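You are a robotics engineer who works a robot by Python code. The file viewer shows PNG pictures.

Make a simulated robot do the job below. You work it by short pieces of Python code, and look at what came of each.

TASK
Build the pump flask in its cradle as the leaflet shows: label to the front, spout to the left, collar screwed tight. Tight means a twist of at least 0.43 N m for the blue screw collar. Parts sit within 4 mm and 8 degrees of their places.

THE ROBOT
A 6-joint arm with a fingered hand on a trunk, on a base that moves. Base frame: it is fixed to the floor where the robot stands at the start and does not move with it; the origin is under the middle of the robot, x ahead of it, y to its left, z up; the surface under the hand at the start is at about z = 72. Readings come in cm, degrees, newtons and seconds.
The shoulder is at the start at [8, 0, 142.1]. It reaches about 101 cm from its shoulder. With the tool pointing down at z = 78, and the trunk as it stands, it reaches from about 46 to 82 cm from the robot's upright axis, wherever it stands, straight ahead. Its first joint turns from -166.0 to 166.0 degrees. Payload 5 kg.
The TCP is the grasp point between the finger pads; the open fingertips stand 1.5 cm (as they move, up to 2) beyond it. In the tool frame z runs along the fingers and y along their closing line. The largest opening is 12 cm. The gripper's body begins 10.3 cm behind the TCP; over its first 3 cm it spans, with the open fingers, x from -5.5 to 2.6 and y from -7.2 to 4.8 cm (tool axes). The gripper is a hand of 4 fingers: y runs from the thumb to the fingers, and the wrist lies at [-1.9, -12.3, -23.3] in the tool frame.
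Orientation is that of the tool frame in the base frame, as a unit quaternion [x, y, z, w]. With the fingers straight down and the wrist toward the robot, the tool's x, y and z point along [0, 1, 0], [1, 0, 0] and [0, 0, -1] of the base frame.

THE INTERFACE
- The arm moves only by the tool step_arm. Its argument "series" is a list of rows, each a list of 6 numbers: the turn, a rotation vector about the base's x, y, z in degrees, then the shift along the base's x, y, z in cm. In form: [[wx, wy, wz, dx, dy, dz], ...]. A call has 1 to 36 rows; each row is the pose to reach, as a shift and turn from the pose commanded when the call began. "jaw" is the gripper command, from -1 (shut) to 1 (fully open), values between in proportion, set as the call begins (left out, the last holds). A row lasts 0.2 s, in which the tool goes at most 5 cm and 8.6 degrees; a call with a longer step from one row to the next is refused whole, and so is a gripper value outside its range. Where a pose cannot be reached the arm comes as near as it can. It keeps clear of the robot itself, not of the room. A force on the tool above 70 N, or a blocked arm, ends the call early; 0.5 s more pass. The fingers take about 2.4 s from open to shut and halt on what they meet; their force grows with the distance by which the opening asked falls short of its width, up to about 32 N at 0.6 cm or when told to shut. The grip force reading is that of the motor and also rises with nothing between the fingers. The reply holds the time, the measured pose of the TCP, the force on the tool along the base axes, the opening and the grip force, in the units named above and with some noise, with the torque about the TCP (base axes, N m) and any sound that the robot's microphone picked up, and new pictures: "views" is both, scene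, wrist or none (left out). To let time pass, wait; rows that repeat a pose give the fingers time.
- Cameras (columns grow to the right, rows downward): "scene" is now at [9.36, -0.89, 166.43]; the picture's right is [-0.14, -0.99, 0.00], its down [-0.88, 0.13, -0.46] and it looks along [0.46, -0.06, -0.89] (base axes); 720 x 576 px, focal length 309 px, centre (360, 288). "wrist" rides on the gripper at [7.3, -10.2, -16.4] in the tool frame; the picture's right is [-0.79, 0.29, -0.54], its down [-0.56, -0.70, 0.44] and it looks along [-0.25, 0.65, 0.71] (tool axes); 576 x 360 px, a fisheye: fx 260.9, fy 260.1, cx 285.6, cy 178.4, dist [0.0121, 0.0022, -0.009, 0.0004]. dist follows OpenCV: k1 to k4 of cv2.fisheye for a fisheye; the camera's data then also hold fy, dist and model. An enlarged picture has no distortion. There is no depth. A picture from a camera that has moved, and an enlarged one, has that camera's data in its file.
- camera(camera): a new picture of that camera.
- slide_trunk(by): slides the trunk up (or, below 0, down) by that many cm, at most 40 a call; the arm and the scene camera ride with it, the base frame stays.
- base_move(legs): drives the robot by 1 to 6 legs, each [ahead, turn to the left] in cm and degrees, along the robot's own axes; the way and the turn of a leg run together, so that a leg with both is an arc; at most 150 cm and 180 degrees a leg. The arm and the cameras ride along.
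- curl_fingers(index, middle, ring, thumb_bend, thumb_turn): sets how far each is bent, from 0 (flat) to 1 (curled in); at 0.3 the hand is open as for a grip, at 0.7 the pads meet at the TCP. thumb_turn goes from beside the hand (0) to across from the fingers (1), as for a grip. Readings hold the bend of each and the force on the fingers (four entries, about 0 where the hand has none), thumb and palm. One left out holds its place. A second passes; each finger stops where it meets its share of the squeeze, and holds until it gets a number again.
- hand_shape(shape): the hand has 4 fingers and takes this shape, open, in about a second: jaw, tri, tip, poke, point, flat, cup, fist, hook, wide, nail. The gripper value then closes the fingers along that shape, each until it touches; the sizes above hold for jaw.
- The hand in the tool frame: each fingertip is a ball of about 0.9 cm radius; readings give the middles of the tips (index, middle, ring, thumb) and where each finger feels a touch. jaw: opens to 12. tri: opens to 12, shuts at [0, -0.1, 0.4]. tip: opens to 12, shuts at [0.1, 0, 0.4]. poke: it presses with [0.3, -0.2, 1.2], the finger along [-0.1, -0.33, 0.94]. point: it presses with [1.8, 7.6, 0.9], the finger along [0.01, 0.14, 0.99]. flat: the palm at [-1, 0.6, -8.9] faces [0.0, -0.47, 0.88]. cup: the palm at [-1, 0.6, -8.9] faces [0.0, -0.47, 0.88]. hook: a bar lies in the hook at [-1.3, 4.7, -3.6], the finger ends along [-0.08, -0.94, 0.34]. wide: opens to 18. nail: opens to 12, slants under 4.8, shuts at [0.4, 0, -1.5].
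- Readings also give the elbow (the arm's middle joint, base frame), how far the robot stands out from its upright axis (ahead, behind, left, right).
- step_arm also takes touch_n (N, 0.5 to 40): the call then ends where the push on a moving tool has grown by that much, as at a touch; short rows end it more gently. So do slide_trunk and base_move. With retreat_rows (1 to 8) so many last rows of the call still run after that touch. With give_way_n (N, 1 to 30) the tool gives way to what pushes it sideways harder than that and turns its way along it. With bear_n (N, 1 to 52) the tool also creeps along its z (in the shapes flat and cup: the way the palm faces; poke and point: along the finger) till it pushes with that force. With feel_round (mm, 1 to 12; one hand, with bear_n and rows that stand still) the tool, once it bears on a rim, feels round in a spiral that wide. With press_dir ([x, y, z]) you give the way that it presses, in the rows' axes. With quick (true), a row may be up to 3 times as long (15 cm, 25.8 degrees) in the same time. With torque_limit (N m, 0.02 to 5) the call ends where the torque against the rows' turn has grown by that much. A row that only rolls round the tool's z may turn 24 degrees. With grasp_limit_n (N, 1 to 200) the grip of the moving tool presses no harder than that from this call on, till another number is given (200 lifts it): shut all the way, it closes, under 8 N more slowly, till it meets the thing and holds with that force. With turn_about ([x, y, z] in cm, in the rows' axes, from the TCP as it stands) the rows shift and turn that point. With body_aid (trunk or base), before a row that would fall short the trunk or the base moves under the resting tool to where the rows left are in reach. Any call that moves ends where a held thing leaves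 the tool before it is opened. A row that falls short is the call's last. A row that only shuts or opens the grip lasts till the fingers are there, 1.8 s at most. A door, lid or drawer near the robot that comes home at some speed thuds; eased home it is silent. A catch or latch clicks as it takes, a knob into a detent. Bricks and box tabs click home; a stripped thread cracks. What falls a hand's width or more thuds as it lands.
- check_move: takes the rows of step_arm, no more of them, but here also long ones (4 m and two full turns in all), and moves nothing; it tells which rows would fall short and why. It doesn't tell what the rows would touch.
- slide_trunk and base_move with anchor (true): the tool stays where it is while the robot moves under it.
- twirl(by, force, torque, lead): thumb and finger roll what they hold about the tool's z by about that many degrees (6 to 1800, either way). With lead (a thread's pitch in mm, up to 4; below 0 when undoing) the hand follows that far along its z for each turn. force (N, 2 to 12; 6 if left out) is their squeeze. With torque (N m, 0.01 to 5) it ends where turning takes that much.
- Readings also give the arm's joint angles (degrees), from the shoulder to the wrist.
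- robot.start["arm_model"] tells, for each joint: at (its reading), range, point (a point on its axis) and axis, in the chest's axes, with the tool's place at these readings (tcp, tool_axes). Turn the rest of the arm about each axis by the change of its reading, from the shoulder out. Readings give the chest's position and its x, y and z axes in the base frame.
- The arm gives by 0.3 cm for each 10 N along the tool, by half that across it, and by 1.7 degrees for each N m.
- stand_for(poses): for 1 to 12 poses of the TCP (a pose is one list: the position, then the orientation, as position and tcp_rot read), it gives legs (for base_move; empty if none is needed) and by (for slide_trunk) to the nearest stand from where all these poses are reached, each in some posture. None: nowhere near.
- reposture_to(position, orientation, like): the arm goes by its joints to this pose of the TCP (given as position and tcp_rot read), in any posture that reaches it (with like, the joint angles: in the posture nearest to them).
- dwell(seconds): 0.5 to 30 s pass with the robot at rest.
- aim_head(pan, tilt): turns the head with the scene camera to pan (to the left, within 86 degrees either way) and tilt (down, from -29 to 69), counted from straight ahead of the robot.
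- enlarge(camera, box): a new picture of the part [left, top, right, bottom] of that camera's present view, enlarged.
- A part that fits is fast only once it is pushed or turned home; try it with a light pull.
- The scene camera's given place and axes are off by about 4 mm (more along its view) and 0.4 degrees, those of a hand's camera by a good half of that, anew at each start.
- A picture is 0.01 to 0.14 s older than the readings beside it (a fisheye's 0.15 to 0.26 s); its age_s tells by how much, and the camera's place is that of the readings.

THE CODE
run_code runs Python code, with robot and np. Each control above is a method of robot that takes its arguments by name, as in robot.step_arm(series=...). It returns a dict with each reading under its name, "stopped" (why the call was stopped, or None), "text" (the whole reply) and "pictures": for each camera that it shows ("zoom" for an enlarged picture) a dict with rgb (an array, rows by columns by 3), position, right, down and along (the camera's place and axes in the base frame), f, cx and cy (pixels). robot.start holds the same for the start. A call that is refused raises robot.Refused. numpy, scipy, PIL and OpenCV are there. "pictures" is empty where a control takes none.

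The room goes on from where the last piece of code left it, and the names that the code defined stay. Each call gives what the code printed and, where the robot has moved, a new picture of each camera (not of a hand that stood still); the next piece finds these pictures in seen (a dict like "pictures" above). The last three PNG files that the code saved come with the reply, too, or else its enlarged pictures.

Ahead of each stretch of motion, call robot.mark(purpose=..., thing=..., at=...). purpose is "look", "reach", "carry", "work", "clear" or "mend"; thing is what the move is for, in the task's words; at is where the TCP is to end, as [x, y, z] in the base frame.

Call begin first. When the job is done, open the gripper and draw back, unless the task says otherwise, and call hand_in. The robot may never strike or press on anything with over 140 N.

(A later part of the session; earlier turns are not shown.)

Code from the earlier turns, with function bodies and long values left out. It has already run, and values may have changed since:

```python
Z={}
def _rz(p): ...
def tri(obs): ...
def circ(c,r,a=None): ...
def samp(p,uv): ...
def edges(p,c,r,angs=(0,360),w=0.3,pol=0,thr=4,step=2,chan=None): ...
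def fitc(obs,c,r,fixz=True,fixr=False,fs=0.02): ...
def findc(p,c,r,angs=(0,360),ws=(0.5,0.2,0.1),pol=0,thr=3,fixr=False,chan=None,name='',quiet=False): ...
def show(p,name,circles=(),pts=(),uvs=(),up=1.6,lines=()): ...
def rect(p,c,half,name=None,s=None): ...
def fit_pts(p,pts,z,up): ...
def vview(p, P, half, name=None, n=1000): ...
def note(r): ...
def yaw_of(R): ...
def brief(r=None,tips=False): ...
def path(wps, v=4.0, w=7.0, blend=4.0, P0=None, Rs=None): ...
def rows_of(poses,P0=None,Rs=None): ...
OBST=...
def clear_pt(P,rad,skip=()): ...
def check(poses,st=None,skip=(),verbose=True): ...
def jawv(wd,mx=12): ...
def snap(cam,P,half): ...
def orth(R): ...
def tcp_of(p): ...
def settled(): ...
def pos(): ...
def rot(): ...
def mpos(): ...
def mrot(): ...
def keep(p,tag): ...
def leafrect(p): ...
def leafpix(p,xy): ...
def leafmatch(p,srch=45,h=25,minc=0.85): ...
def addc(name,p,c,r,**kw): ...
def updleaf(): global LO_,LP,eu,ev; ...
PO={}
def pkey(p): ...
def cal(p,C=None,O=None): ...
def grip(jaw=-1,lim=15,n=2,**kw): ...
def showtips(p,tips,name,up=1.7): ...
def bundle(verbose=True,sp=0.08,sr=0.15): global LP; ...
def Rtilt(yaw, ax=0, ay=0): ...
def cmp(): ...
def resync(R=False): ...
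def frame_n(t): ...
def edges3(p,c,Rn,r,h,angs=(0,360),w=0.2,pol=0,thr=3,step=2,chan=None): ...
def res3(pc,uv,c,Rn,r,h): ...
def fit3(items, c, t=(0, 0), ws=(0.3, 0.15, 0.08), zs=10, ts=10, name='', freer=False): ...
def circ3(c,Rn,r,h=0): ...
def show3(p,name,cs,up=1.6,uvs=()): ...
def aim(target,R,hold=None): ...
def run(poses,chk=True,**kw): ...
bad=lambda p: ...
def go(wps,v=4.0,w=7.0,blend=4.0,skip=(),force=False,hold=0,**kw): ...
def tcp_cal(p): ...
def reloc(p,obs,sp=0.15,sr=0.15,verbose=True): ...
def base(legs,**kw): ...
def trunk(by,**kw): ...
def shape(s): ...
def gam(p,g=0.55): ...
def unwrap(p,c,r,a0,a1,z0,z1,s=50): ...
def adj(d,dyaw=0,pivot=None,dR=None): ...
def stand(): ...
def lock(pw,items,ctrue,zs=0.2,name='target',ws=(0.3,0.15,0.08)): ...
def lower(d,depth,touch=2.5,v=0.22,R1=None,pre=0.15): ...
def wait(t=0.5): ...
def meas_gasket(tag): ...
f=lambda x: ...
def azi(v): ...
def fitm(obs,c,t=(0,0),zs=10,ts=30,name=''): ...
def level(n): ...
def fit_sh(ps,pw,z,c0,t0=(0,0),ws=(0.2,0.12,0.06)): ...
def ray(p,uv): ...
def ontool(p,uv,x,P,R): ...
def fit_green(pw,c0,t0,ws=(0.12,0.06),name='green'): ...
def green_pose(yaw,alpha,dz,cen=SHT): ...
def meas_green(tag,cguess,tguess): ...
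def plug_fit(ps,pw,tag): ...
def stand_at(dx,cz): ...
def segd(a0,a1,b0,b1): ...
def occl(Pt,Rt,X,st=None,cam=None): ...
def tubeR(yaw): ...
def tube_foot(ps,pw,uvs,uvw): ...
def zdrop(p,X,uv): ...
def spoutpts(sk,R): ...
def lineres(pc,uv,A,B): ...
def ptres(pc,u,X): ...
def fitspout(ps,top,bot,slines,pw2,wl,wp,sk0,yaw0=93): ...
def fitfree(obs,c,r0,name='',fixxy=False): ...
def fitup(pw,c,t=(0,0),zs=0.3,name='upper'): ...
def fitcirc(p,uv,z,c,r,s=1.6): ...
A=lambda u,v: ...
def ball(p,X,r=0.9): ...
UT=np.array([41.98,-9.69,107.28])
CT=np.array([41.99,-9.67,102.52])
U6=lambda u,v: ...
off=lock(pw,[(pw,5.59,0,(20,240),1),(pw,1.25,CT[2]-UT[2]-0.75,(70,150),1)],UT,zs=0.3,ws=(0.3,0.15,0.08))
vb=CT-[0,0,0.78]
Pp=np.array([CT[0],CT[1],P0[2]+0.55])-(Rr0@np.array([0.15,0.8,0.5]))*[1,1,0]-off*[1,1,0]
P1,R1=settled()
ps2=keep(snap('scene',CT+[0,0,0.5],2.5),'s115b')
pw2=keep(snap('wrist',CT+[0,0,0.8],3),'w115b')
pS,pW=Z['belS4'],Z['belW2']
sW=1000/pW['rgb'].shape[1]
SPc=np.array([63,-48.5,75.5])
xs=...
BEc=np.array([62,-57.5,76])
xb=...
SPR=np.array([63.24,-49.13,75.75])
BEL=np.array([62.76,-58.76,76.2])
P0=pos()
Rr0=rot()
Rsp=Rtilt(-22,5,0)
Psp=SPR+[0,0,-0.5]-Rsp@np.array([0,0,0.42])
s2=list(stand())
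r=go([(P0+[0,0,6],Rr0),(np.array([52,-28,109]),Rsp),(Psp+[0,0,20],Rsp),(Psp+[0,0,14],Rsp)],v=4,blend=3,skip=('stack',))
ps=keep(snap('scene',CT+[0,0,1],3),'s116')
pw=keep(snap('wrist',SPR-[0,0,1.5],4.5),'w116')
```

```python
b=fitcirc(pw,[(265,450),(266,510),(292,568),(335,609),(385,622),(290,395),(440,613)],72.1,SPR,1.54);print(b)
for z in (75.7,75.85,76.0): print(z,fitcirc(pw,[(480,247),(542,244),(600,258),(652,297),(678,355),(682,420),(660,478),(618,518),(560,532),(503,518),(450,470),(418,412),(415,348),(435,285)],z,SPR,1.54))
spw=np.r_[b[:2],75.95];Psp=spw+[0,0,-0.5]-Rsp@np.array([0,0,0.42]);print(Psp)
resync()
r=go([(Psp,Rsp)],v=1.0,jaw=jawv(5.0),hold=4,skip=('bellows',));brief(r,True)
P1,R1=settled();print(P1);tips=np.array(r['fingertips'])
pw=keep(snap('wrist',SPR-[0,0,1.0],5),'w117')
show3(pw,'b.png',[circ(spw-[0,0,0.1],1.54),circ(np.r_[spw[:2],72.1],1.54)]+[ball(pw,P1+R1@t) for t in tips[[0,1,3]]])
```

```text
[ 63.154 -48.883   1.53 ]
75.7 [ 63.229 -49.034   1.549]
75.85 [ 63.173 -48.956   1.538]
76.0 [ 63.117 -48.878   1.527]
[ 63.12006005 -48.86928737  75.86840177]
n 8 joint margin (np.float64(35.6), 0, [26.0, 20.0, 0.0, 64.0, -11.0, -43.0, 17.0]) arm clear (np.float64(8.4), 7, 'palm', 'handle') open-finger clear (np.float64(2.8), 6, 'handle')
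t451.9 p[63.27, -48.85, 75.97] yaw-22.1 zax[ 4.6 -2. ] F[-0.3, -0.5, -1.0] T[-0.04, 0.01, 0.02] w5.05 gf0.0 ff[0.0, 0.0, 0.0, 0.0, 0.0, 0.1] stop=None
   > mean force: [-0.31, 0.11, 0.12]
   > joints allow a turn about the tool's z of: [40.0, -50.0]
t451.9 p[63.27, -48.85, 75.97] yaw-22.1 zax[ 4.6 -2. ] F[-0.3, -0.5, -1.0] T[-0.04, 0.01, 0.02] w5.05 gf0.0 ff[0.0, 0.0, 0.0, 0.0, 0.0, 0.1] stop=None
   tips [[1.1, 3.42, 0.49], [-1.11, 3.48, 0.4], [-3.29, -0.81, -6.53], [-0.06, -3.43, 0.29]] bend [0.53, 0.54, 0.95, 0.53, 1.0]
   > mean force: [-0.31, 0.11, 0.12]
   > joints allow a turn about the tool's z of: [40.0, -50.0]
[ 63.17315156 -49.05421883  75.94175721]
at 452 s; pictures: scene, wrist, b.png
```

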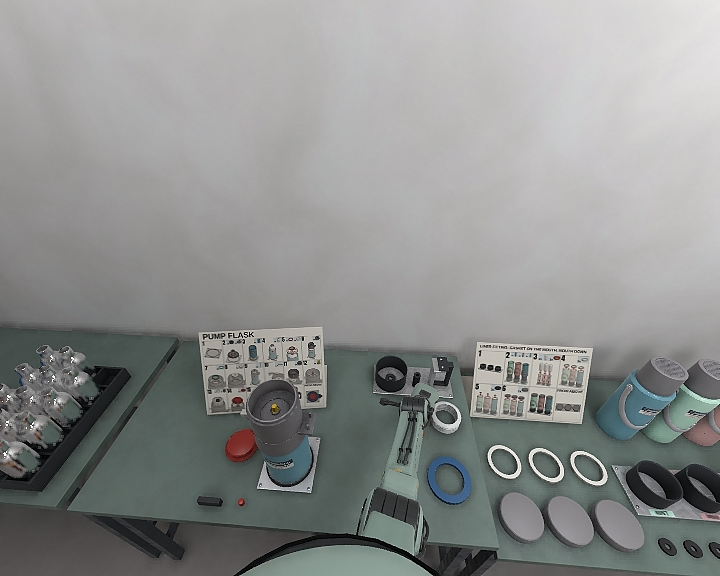

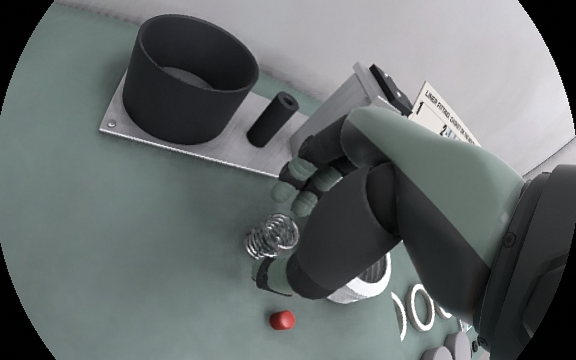

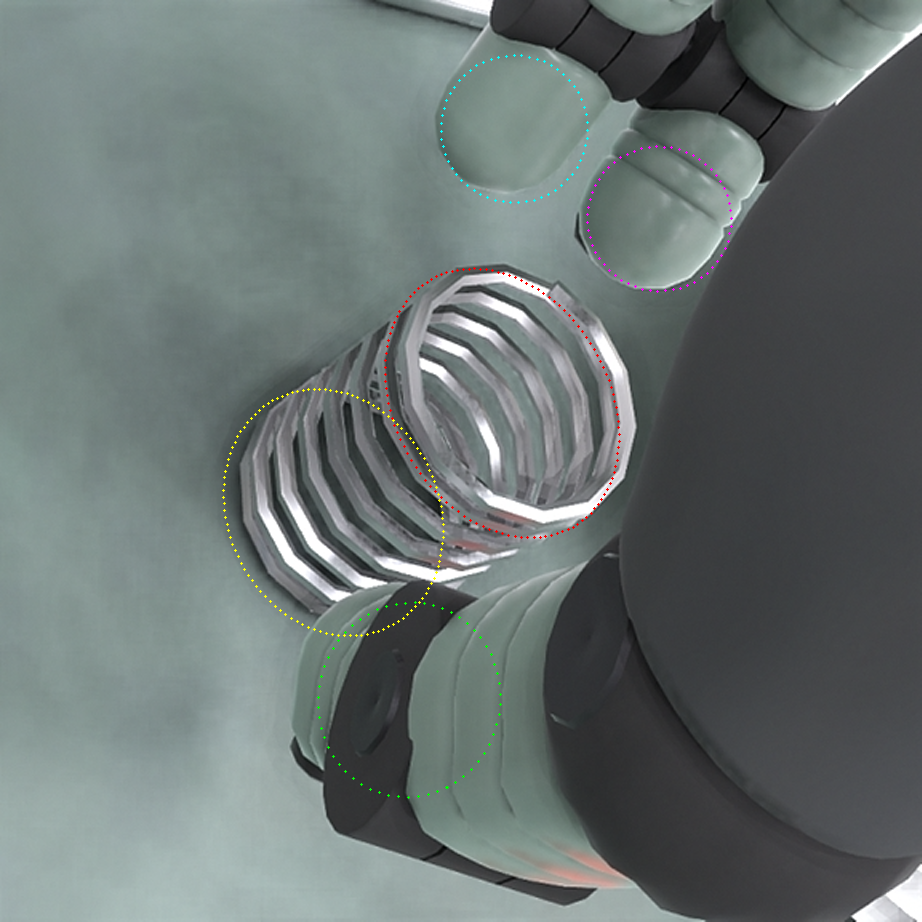

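```python
r=grip(-1,6,2)
P0,Rr0=settled()
robot.mark(purpose='carry',thing='spring',at=[42.0,-9.65,105.9])
pw0=keep(snap('wrist',SPR-[0,0,1.0],5),'w118')
resync()
r=go([(pos()+[0,0,1.5],rot())],v=0.5,hold=3,skip=('bellows',));brief(r,True);tips=np.array(r['fingertips']);P1,R1=settled();print(P0,P1)
pw=keep(snap('wrist',SPR+[0,0,0.5],5),'w119')
show3(pw0,'a.png',[circ(np.r_[P0[:2],75.9],1.54),circ(np.r_[P0[:2],72.1],1.54)]);show3(pw,'b.png',[circ(np.r_[P1[:2],75.9+P1[2]-P0[2]],1.54),circ(np.r_[P1[:2],72.1+P1[2]-P0[2]],1.54)])
```

```text
t453.8 p[63.25, -48.85, 75.95] yaw-22.1 zax[ 4.6 -2. ] F[0.1, 0.1, 0.2] T[0.0, -0.02, 0.0] w2.42 gf5.3 ff[3.1, 1.8, 0.0, 0.1, 4.6, 0.1] stop=None
   tips [[1.04, 1.82, 0.52], [-1.09, 2.05, 0.41], [-3.28, -0.88, -7.03], [-0.05, -2.4, 0.22]] bend [0.64, 0.63, 0.97, 0.61, 1.0]
   > mean force: [0.02, 0.1, 0.11]
   > touch: [[0.8, 1.2, 0.38], [-0.9, 1.34, 0.42], -, [0.1, -1.65, 0.39]]
   > joints allow a turn about the tool's z of: [40.0, -50.0]
n 5 joint margin (np.float64(37.7), 4, [26.0, 22.0, 0.0, 54.0, -13.0, -35.0, 19.0]) arm clear (np.float64(8.3), 0, 'palm', 'handle') open-finger clear (np.float64(2.7), 0, 'handle')
t455.6 p[63.53, -49.01, 77.42] yaw-22.0 zax[ 4.7 -1.9] F[-0.3, 0.5, -0.4] T[0.01, 0.0, 0.0] w2.33 gf6.1 ff[3.7, 2.2, 0.0, 0.0, 5.6, 0.1] stop=None
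   > mean force: [0.17, 0.06, -0.11]
   > touch: [[0.86, 1.19, 0.37], [-0.76, 1.31, 0.37], -, [-0.01, -1.5, 0.4]]
   > joints allow a turn about the tool's z of: [50.0, -60.0]
t455.6 p[63.53, -49.01, 77.42] yaw-22.0 zax[ 4.7 -1.9] F[-0.3, 0.5, -0.4] T[0.01, 0.0, 0.0] w2.33 gf6.1 ff[3.7, 2.2, 0.0, 0.0, 5.6, 0.1] stop=None
   tips [[1.04, 1.82, 0.52], [-1.09, 2.05, 0.41], [-3.3, -0.55, -7.79], [-0.02, -2.28, 0.37]] bend [0.64, 0.63, 1.0, 0.61, 1.0]
   > mean force: [0.17, 0.06, -0.11]
   > touch: [[0.86, 1.19, 0.37], [-0.76, 1.31, 0.37], -, [-0.01, -1.5, 0.4]]
   > joints allow a turn about the tool's z of: [50.0, -60.0]
[ 63.15937502 -49.05442768  75.92002248] [ 63.22584219 -48.85855469  77.39028761]
at 456 s; pictures: scene, wrist, a.png, b.png
```

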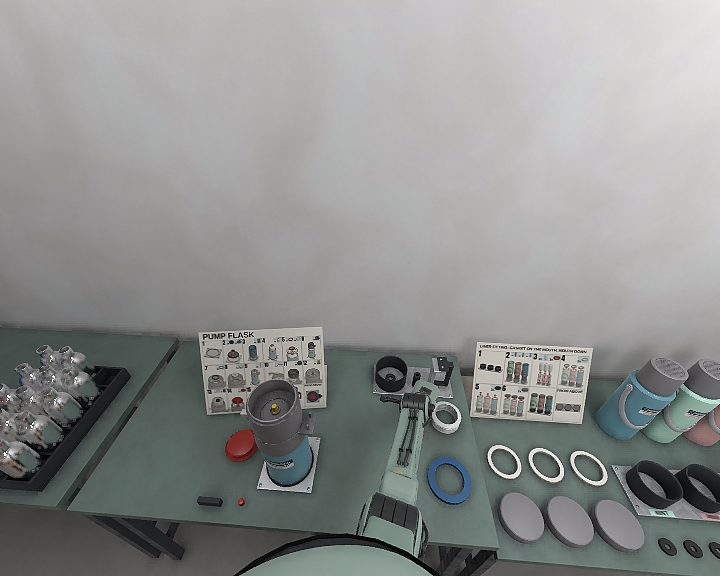

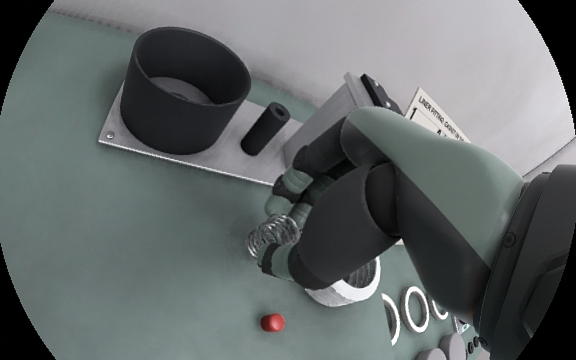

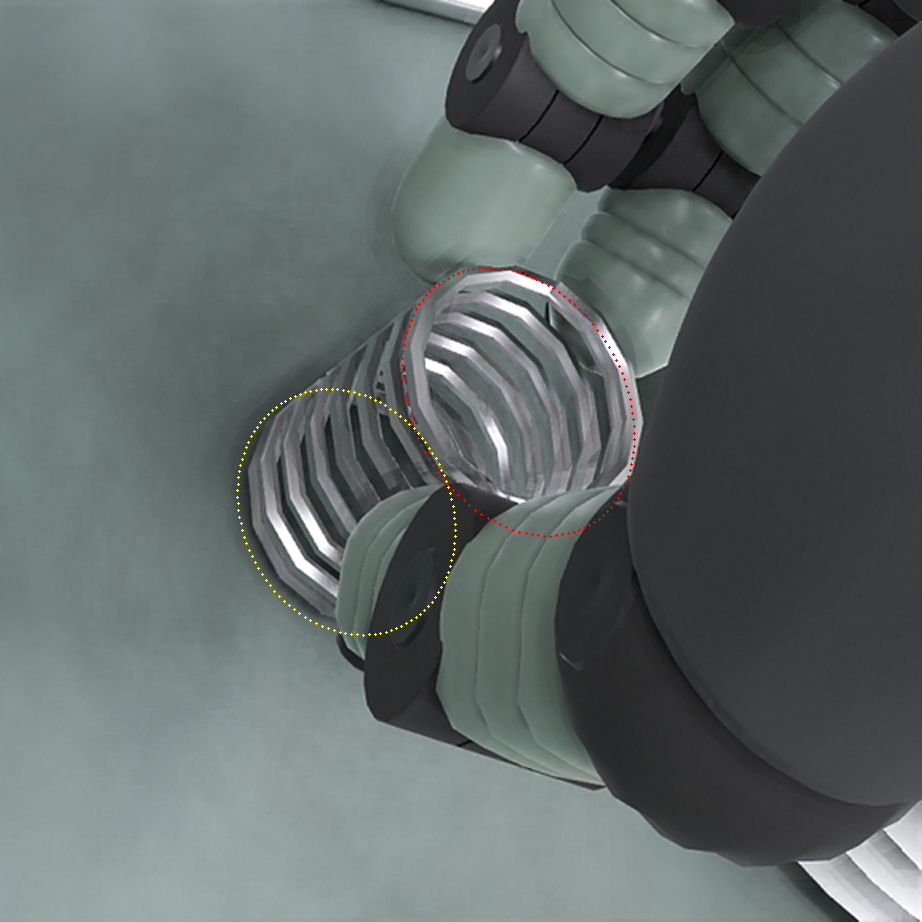

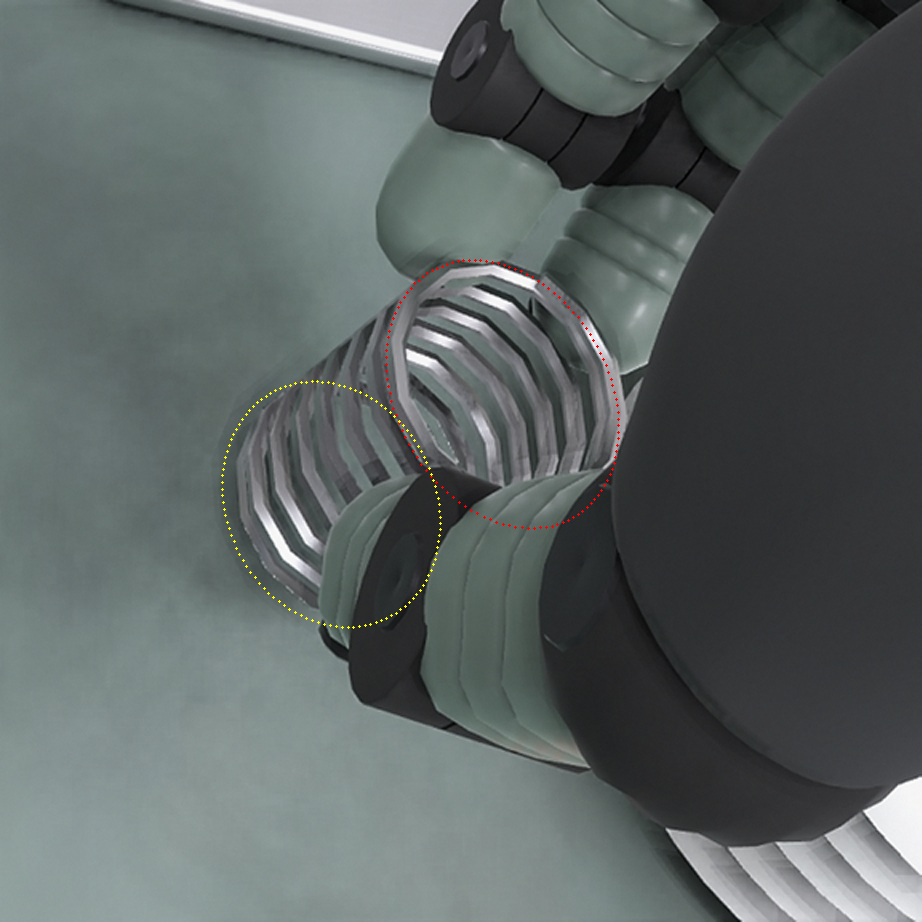

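```python
trunk(8)
Pg=CT+[0,-0.05,0.1+0.6+3.85];print(Pg)
r=go([(np.array([60,-42,103]),Rsp),(np.array([50,-22,113.2]),Rsp),(Pg+[0,0,6.2],Rsp),(Pg,Rsp)],v=3.6,blend=2.5,hold=3,skip=('stack','bellows'),touch_n=None) if False else go([(np.array([60,-42,103]),Rsp),(np.array([50,-22,113.2]),Rsp),(Pg+[0,0,6.2],Rsp),(Pg,Rsp)],v=3.6,blend=2.5,hold=3,skip=('stack','bellows'))
P1,R1=settled();print(P1)
ps2=keep(snap('scene',CT+[0,0,1.5],3),'s120b');pw=keep(snap('wrist',CT+[0,0,3],7.5),'w120');pw2=keep(snap('wrist',CT+[0,0,2],4),'w120b')
PO.clear();off=lock(pw,[(pw,5.59,0,(20,240),1),(pw,3.42,101.9-UT[2],(20,100),-1)][:1],UT,zs=0.3,ws=(0.3,0.15,0.08));print(off)
sb=P1+off-[0,0,3.8]
for p,n in ((ps2,'a.png'),(pw2,'b.png')): show3(p,n,[circ(CT,1.23),circ(sb,1.54),circ(sb+[0,0,3.8],1.54)])
```

```text
t457.1 p[63.42, -48.98, 85.41] yaw-22.1 zax[ 4.6 -2.1] F[0.5, -0.6, -1.1] T[0.03, -0.01, -0.02] w2.33 gf5.8 ff[3.8, 2.2, 0.0, 0.1, 5.6, 0.0] stop=None
   > touch: [[0.77, 1.24, 0.4], [-0.8, 1.28, 0.39], -, [-0.05, -1.5, 0.43]]
chest [-8.6, -38.0, 155.79]
[ 41.99  -9.72 107.07]
n 20 joint margin (np.float64(10.1), 16, [-29.0, 12.0, 0.0, 117.0, -39.0, -105.0, 47.0]) arm clear (np.float64(12.9), 0, 'palm', 'handle') open-finger clear (np.float64(3.2), 0, 'handle')
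t461.8 p[42.14, -9.61, 107.16] yaw-21.7 zax[ 4.6 -1.6] F[0.8, 0.7, 0.6] T[-0.02, 0.05, -0.02] w2.33 gf6.5 ff[3.7, 2.2, 0.0, 0.0, 5.4, 0.1] stop=None
   > mean force: [-0.03, -0.07, -0.18]
   > touch: [[0.75, 1.16, 0.41], [-0.77, 1.34, 0.45], -, [-0.02, -1.47, 0.38]]
   > joints allow a turn about the tool's z of: [30.0, -140.0]
[ 41.81546369  -9.78169579 107.30028752]
target c [ 42.026  -9.665 107.184] tilt(rx,ry) [-0.01  0.01] dr -0.0 n 97 [98] rms 0.01
[-0.045596   -0.02461598  0.09649184]
at 462 s; pictures: scene, wrist, a.png, b.png
```

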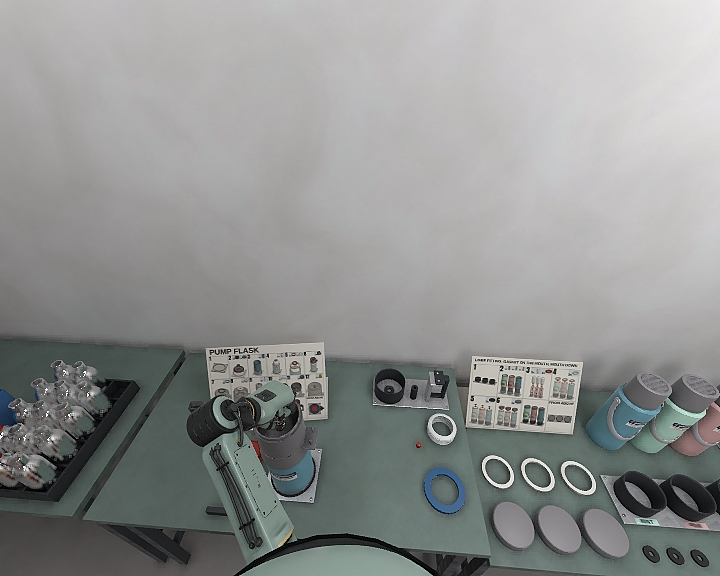

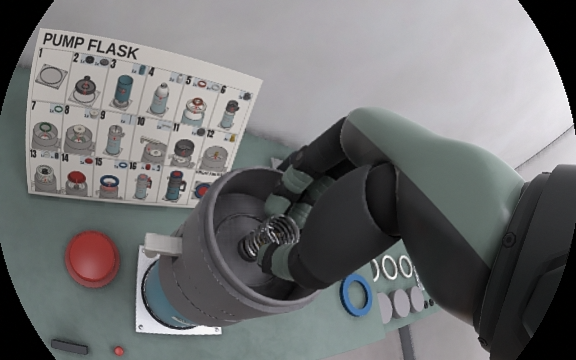

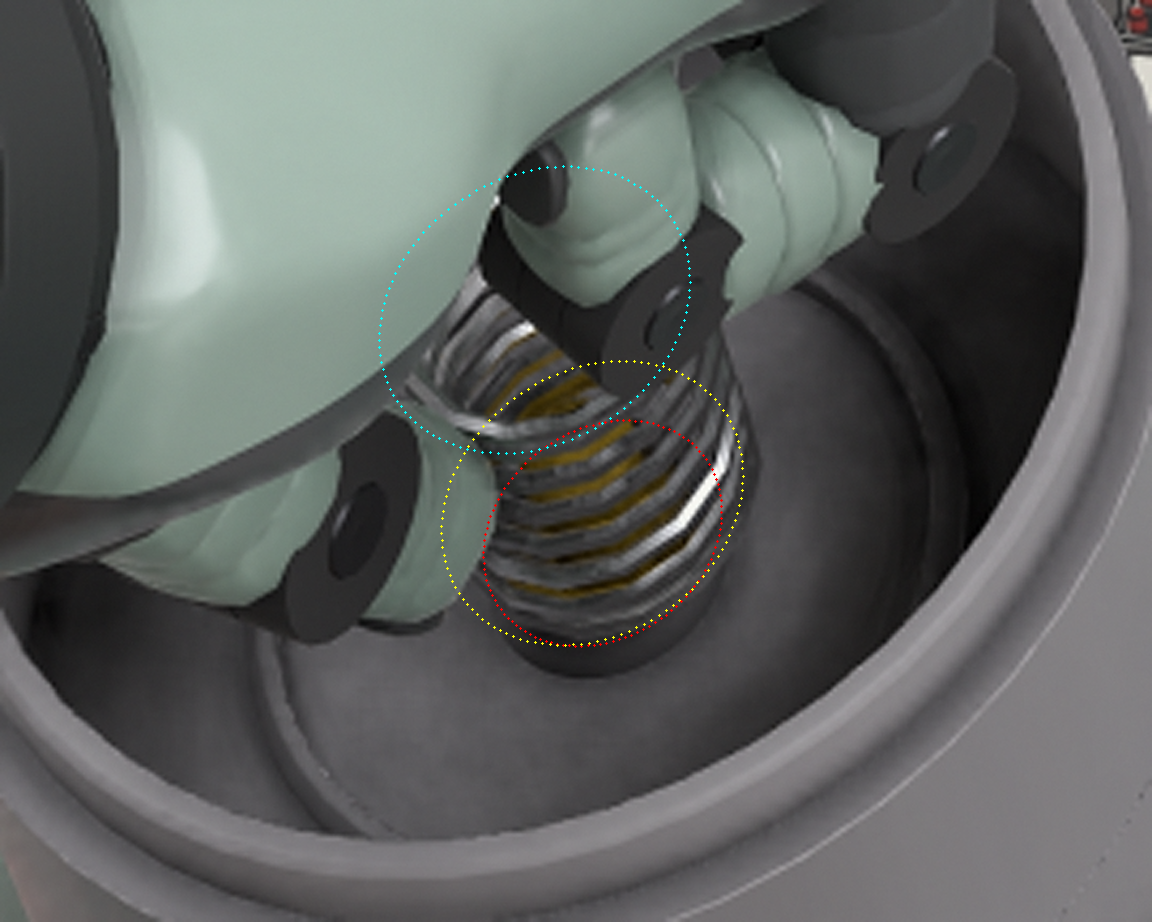

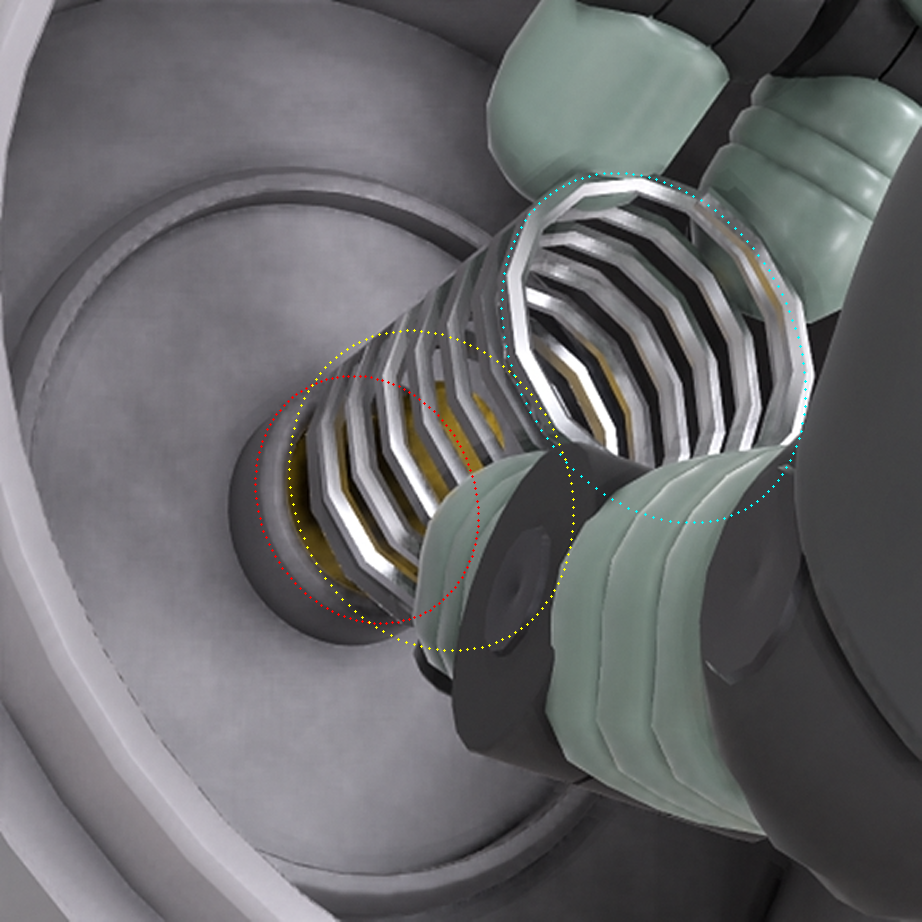

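```python
obs=[(pw2,1.52,0.1,[(307,440),(310,510),(338,565),(380,600),(410,622),(325,385)]),(ps2,1.52,0.1,[(483,590),(520,625),(575,637),(640,628),(700,590),(745,530),(760,465)]),
(pw2,1.52,3.9,[(575,184),(640,175),(700,195),(765,248),(800,310),(808,385),(795,440),(510,275),(510,340),(530,222)]),(ps2,1.52,3.9,[(410,385),(440,420),(490,438),(560,437),(620,415)])]
sb,stt=fitm(obs,sb,zs=0.3,ts=5);d=CT-sb;print(d.round(2))
for p,n in ((ps2,'a.png'),(pw2,'b.png')): show3(p,n,[circ(CT,1.23),circ3(sb,frame_n(stt),1.52,0.1),circ3(sb,frame_n(stt),1.52,3.9)])
```

```text
c [ 41.89  -9.98 103.44] tilt [-1.07  0.  ] rms 0.027
[ 0.1   0.31 -0.92]
at 462 s; pictures: a.png, b.png
```

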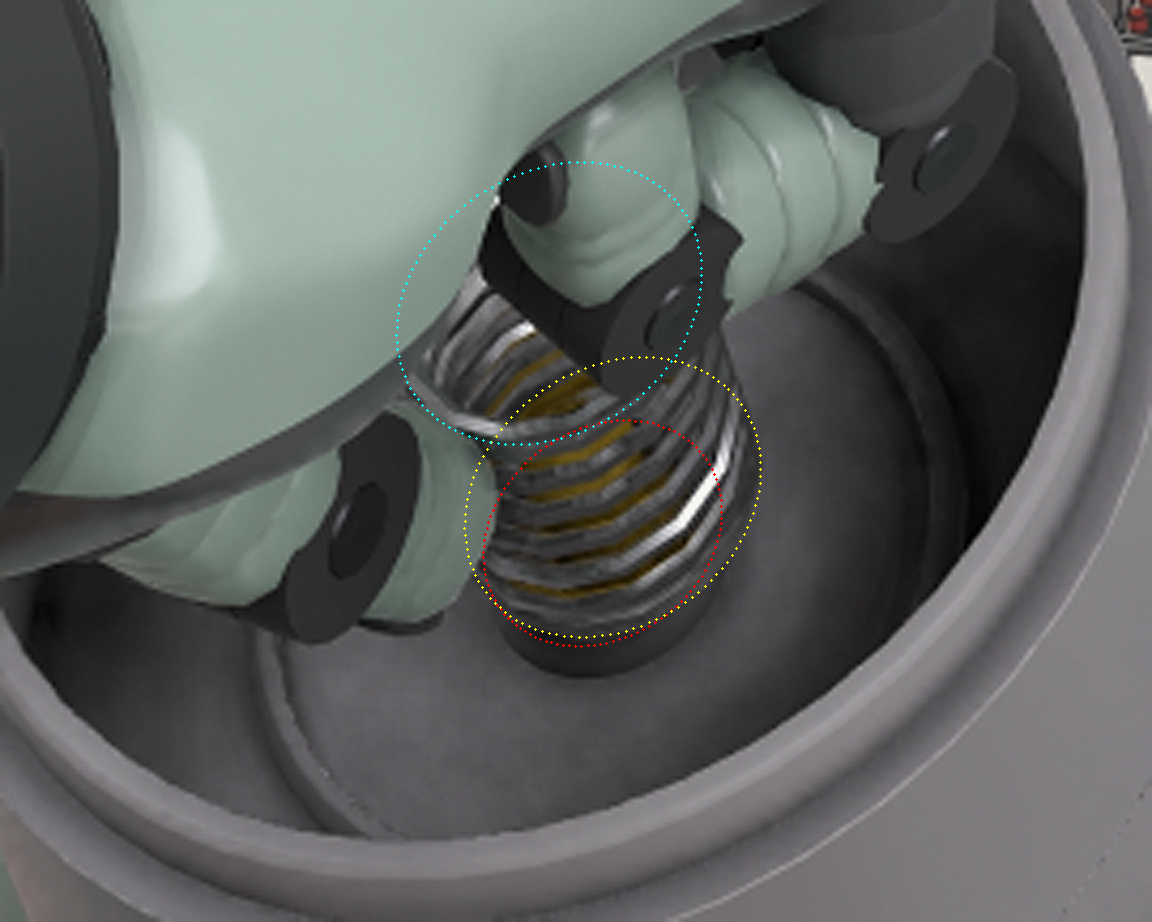

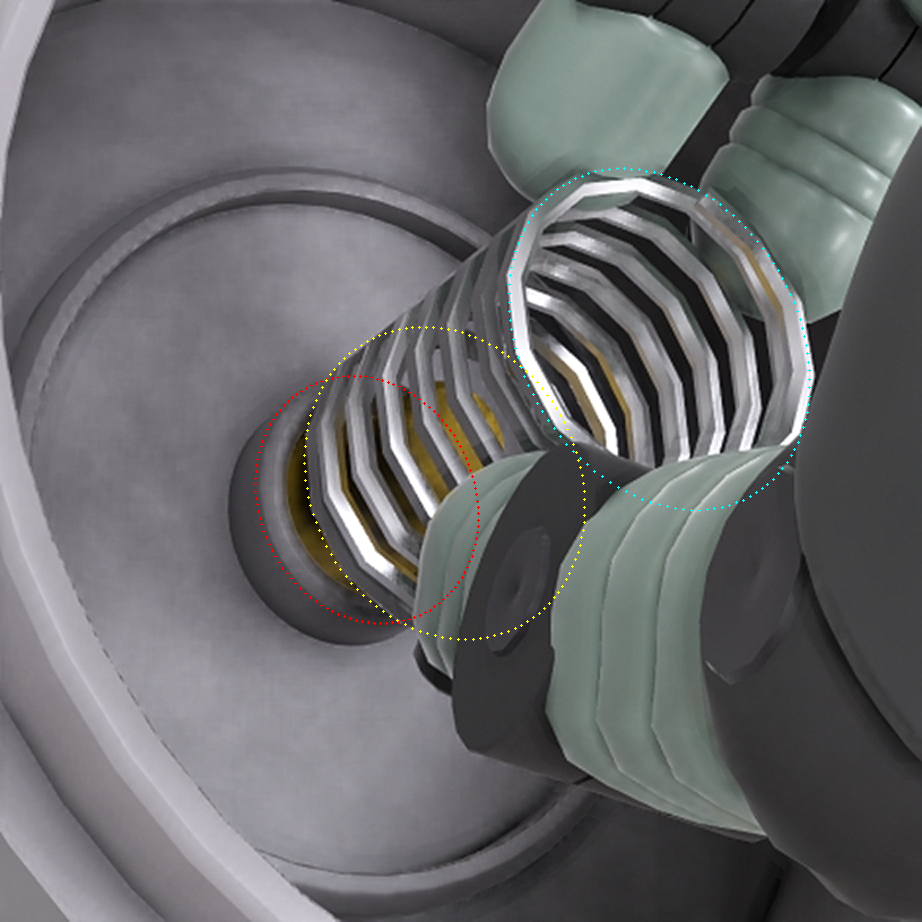

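```python
resync();PO.clear()
r=lower([0.11,0.29,0],1.65,touch=1.2,v=0.16,pre=0.1);wait(0.5)
P2,R2=settled();print(P2,P2-P1)
ps2=keep(snap('scene',CT+[0,0,1.0],3),'s121b');pw=keep(snap('wrist',CT+[0,0,3],7.5),'w121');pw2=keep(snap('wrist',CT+[0,0,1.2],4),'w121b')
off=lock(pw,[(pw,5.59,0,(20,240),1)],UT,zs=0.3,ws=(0.3,0.15,0.08));print(off)
sb=np.r_[CT[:2],101.9]
for p,n in ((ps2,'a.png'),(pw2,'b.png')): show3(p,n,[circ(CT,1.23),circ(sb+[0,0,0.1],1.52),circ(sb+[0,0,3.9],1.52)])
```

```text
t464.9 p[42.16, -9.41, 105.9] yaw-21.7 zax[ 4.6 -1.6] F[-0.5, -0.6, 0.6] T[0.0, 0.01, 0.04] w2.27 gf5.9 ff[3.8, 2.3, 0.0, 0.0, 5.5, 0.1] stop=stopped in row 13: the force on the tool changed by as much as was asked; the commanded pose now lies on the row's line, as far along as the tool got
   tips [[1.04, 1.82, 0.52], [-1.09, 2.05, 0.41], [-3.3, -0.55, -7.79], [-0.02, -2.28, 0.37]] bend [0.64, 0.63, 1.0, 0.61, 1.0]
   > touch: [[0.85, 1.19, 0.4], [-0.83, 1.27, 0.37], -, [-0.04, -1.55, 0.39]]
   > joints allow a turn about the tool's z of: [30.0, -140.0]
   > stopped in row 13: the force on the tool changed by as much as was asked; the commanded pose now lies on the row's line, as far along as the tool got
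   went [ 0.21  0.33 -1.47]
t465.4 p[42.16, -9.41, 105.9] yaw-21.7 zax[ 4.6 -1.6] F[-0.4, 0.9, 0.6] T[0.01, -0.02, -0.01] w2.27 gf6.5 ff[3.8, 2.4, 0.0, 0.1, 5.5, 0.0] stop=None
   > mean force: [-0.15, -0.23, 0.52]
   > touch: [[0.77, 1.17, 0.34], [-0.73, 1.38, 0.45], -, [0.03, -1.5, 0.36]]
[ 42.02581757  -9.45401096 105.83495275] [ 0.21035388  0.32768483 -1.46533478]
target c [ 42.068  -9.576 107.225] tilt(rx,ry) [-0.01  0.01] dr -0.0 n 102 [103] rms 0.008
[-0.08832531 -0.11400027  0.05484121]
at 465 s; pictures: scene, wrist, a.png, b.png
```

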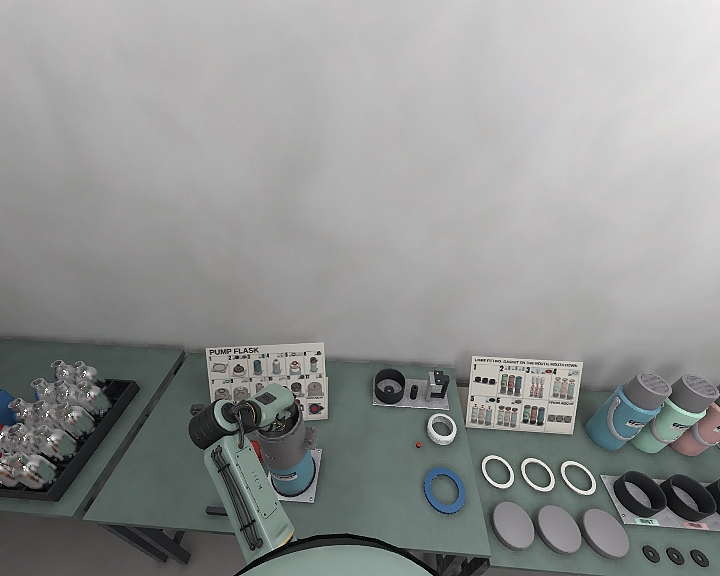

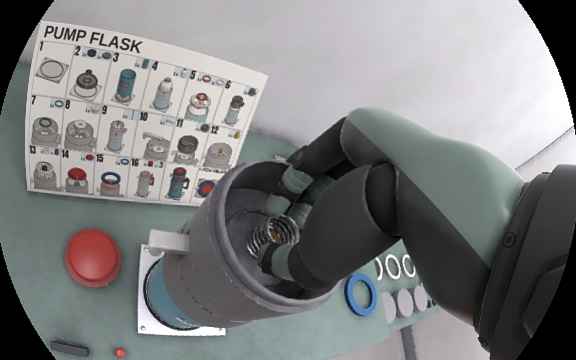

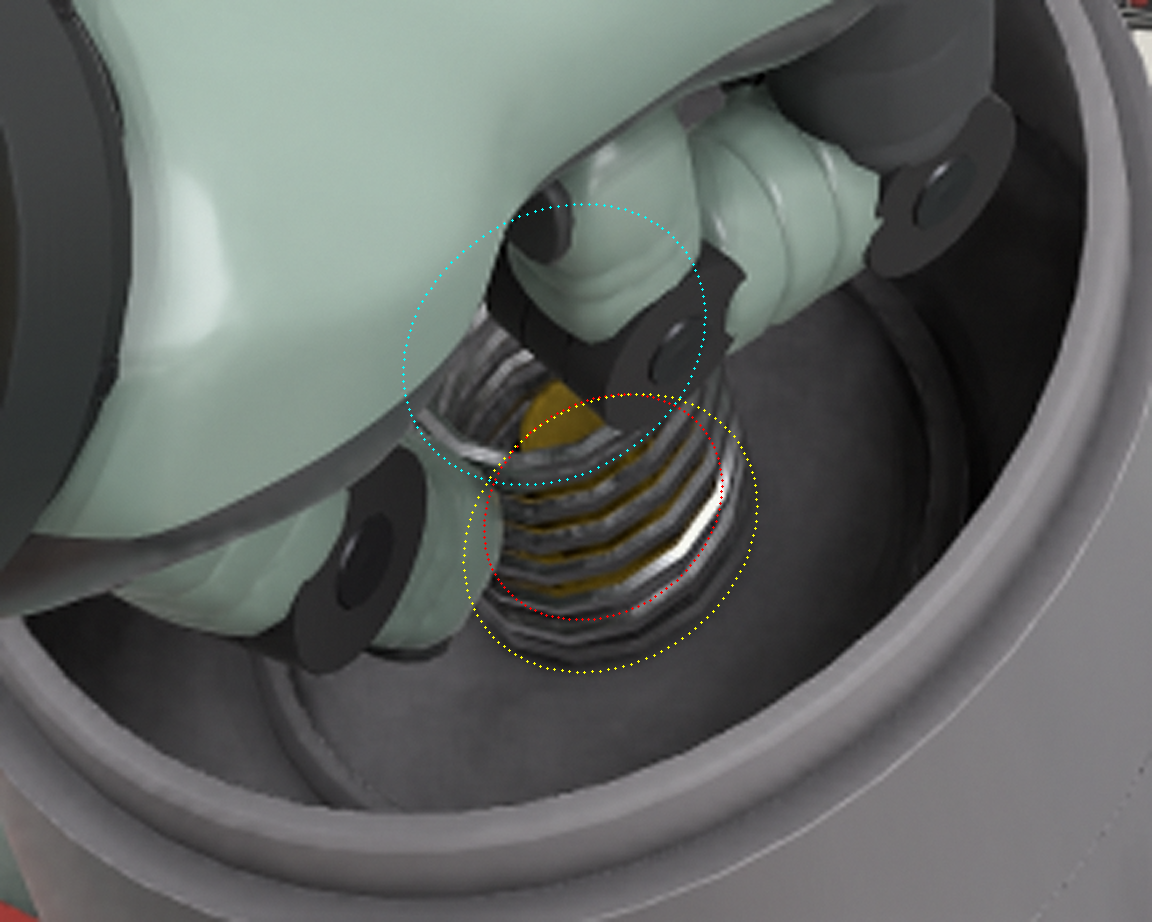

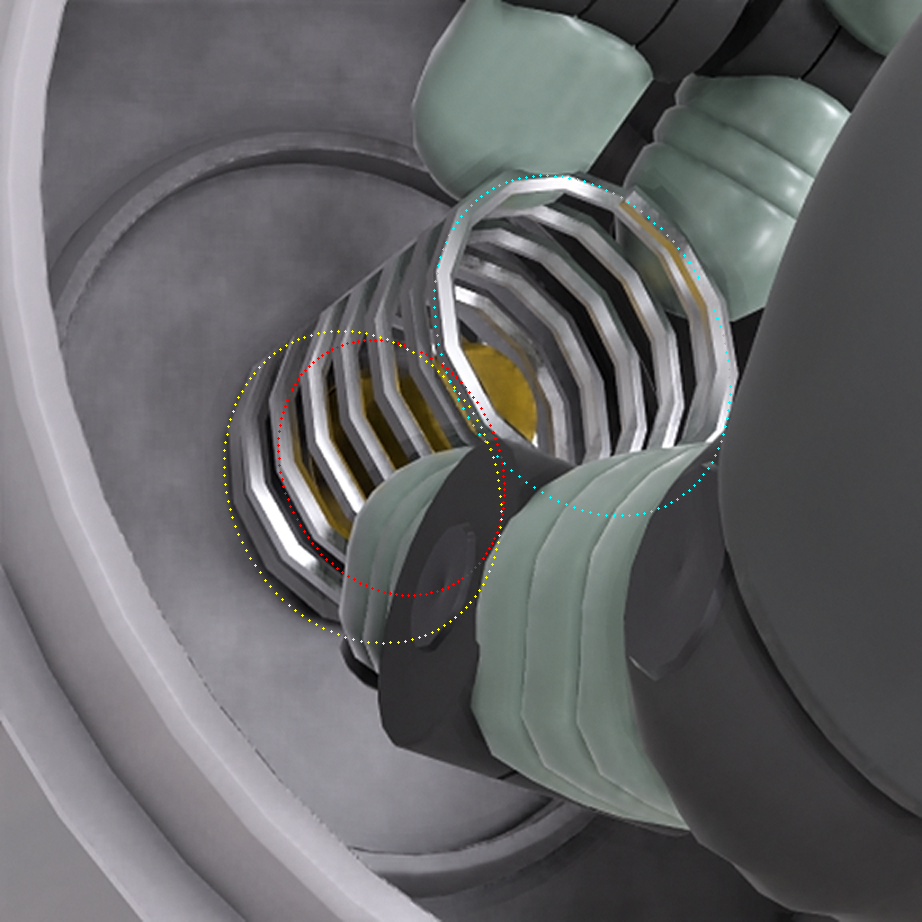

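```python
resync();PO.clear()
robot.mark(purpose='work',thing='spring',at=[42.0,-9.5,105.7])
r=lower([0,0,0],0.2,touch=3.5,v=0.07,pre=0.02)
resync();P0=pos();Rr0=rot();dy=-Rr0[:,1]*[1,1,0]*0.12
robot.mark(purpose='clear',thing='spring',at=[float(P0[0]),float(P0[1]),111.5])
r=run([(P0,Rr0),(P0+dy,Rr0),(P0+dy,Rr0)]+path([(P0+dy+[0,0,2.2],Rr0)],v=0.7,P0=P0+dy),jaw=jawv(3.3),grasp_limit_n=200,chk=False);brief(r,True)
pw2=keep(snap('wrist',CT+[0,0,1.2],4),'w122b');ps2=keep(snap('scene',CT+[0,0,1.0],3),'s122b')
sb=np.r_[CT[:2],101.97]
for p,n in ((ps2,'a.png'),(pw2,'b.png')): show3(p,n,[circ(sb+[0,0,0.1],1.52),circ(sb+[0,0,3.9],1.52)])
```

```text
t466.9 p[42.24, -9.4, 105.73] yaw-21.7 zax[ 4.6 -1.6] F[-0.4, 0.0, 2.3] T[0.05, 0.03, 0.01] w2.28 gf6.0 ff[3.4, 2.5, 0.0, 0.0, 6.1, 0.1] stop=None
   tips [[1.04, 1.82, 0.52], [-1.09, 2.05, 0.41], [-3.3, -0.55, -7.79], [-0.02, -2.28, 0.37]] bend [0.64, 0.63, 1.0, 0.61, 1.0]
   > touch: [[0.77, 1.23, 0.42], [-0.71, 1.29, 0.39], -, [0.02, -1.48, 0.37]]
   > joints allow a turn about the tool's z of: [30.0, -140.0]
   went [ 0.   0.  -0.2]
t469.8 p[42.1, -9.35, 107.8] yaw-21.6 zax[ 4.6 -1.6] F[0.7, 0.3, -0.5] T[0.04, 0.03, 0.04] w3.28 gf0.0 ff[0.0, 0.0, 0.0, 0.0, 0.0, 0.1] stop=None
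   tips [[1.19, 2.53, 0.5], [-1.06, 2.52, 0.45], [-3.28, -0.78, -6.62], [0.05, -2.74, 0.37]] bend [0.59, 0.6, 0.95, 0.59, 1.0]
   > joints allow a turn about the tool's z of: [30.0, -140.0]
at 470 s; pictures: scene, wrist, a.png, b.png
```

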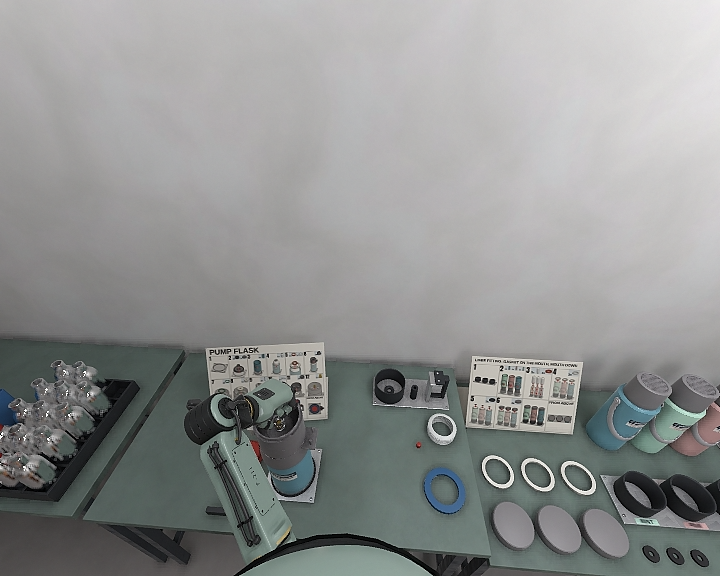

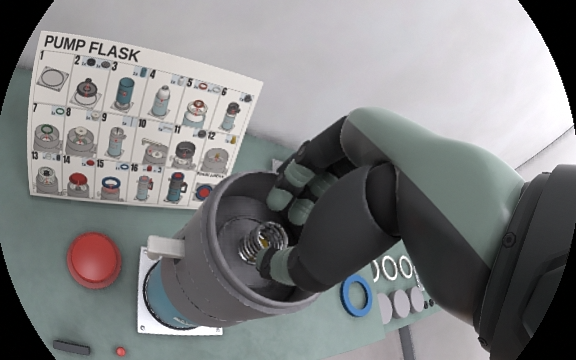

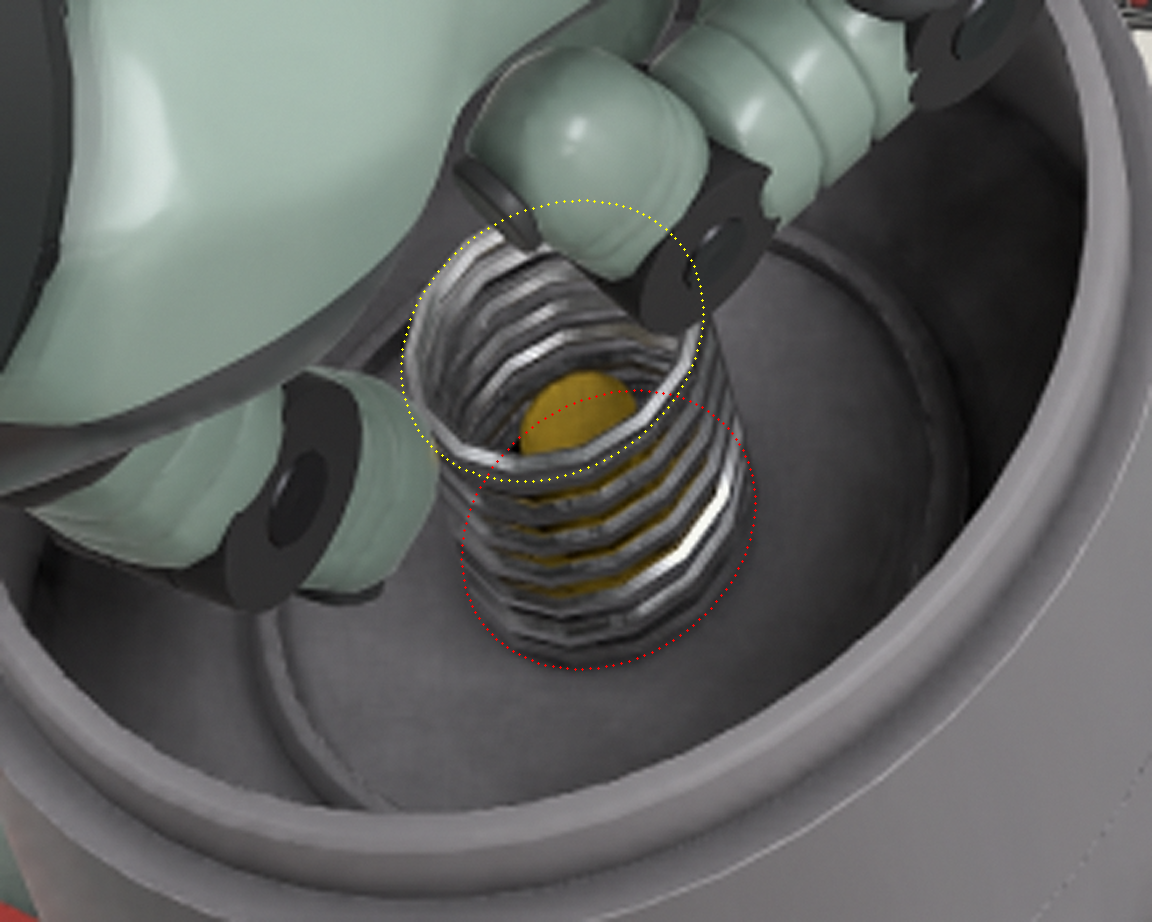

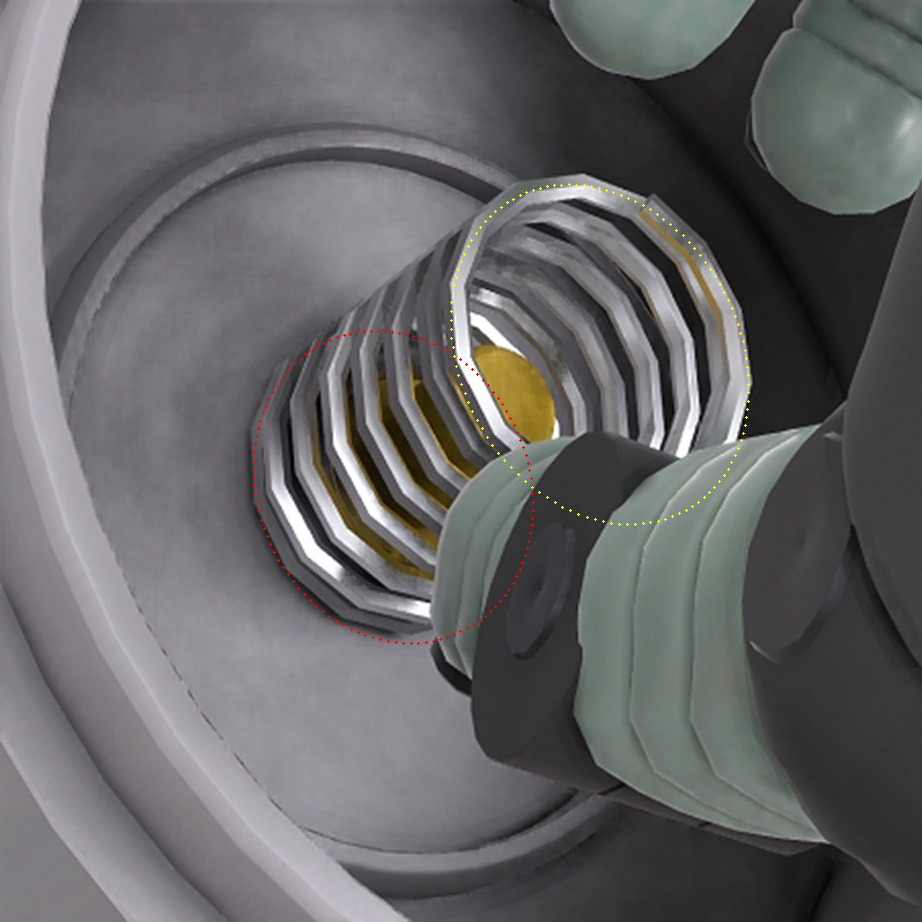

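```python
resync();P0=pos();Rr0=rot()
Rb=Rtilt(-35,1,0);Pb=BEL+[0,0,-0.6]-Rb@np.array([0,0,0.4]);print(Pb)
s2=list(stand());s2[3]-=8;print(check([(Pb+[0,0,6],Rb),(Pb,Rb)],st=s2,skip=('bellows',)))
robot.mark(purpose='reach',thing='bellows',at=Pb.round(2).tolist())
r=run(path([(P0+[0,0,3.0],Rr0)],v=1.5),chk=False)
r=go([(np.array([46,-18,111.8]),Rtilt(-22,3,0)),(np.array([57,-42,104]),Rb),(Pb+[0,0,19],Rb),(Pb+[0,0,13],Rb)],v=4,blend=3,skip=('stack','bellows'),jaw=1)
ps=keep(snap('scene',CT+[0,0,2],7),'s123')
trunk(-8)
pw=keep(snap('wrist',BEL-[0,0,1.5],8),'w123')
show3(ps,'a.png',[circ(UT,5.59),circ(np.r_[CT[:2],102.25],3.69)]);show3(pw,'b.png',[circ(BEL,3.8),circ(BEL-[0,0,0.45],5.0),circ(BEL-[0,0,3.82],5.0)])
```

```text
[ 62.75428153 -58.75599588  75.99993908]
n 2 joint margin (np.float64(34.0), 1, [34.0, 32.0, 0.0, 36.0, -19.0, -33.0, 30.0]) arm clear (np.float64(6.4), 1, 'palm', 'handle') open-finger clear (np.float64(3.0), 0, 'handle')
True
n 18 joint margin (np.float64(12.8), 0, [-28.0, 10.0, 0.0, 115.0, -38.0, -102.0, 49.0]) arm clear (np.float64(12.9), 17, 'palm', 'handle') open-finger clear (np.float64(3.6), 17, 'handle')
t474.7 p[62.94, -58.75, 89.02] yaw-34.8 zax[ 0.8 -0.6] F[0.7, 1.1, -0.5] T[0.02, -0.01, -0.01] w11.28 gf0.0 ff[0.0, 0.1, 0.1, 0.1, 0.0, 0.1] stop=None
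   > joints allow a turn about the tool's z of: [40.0, -60.0]
t476.3 p[63.05, -58.76, 81.16] yaw-34.7 zax[ 0.9 -0.5] F[0.1, -0.3, 0.0] T[0.0, 0.02, -0.02] w11.28 gf0.0 ff[0.0, 0.1, 0.0, 0.1, 0.0, 0.0] stop=None
chest [-8.65, -38.06, 147.84]
at 476 s; pictures: scene, wrist, a.png, b.png
```

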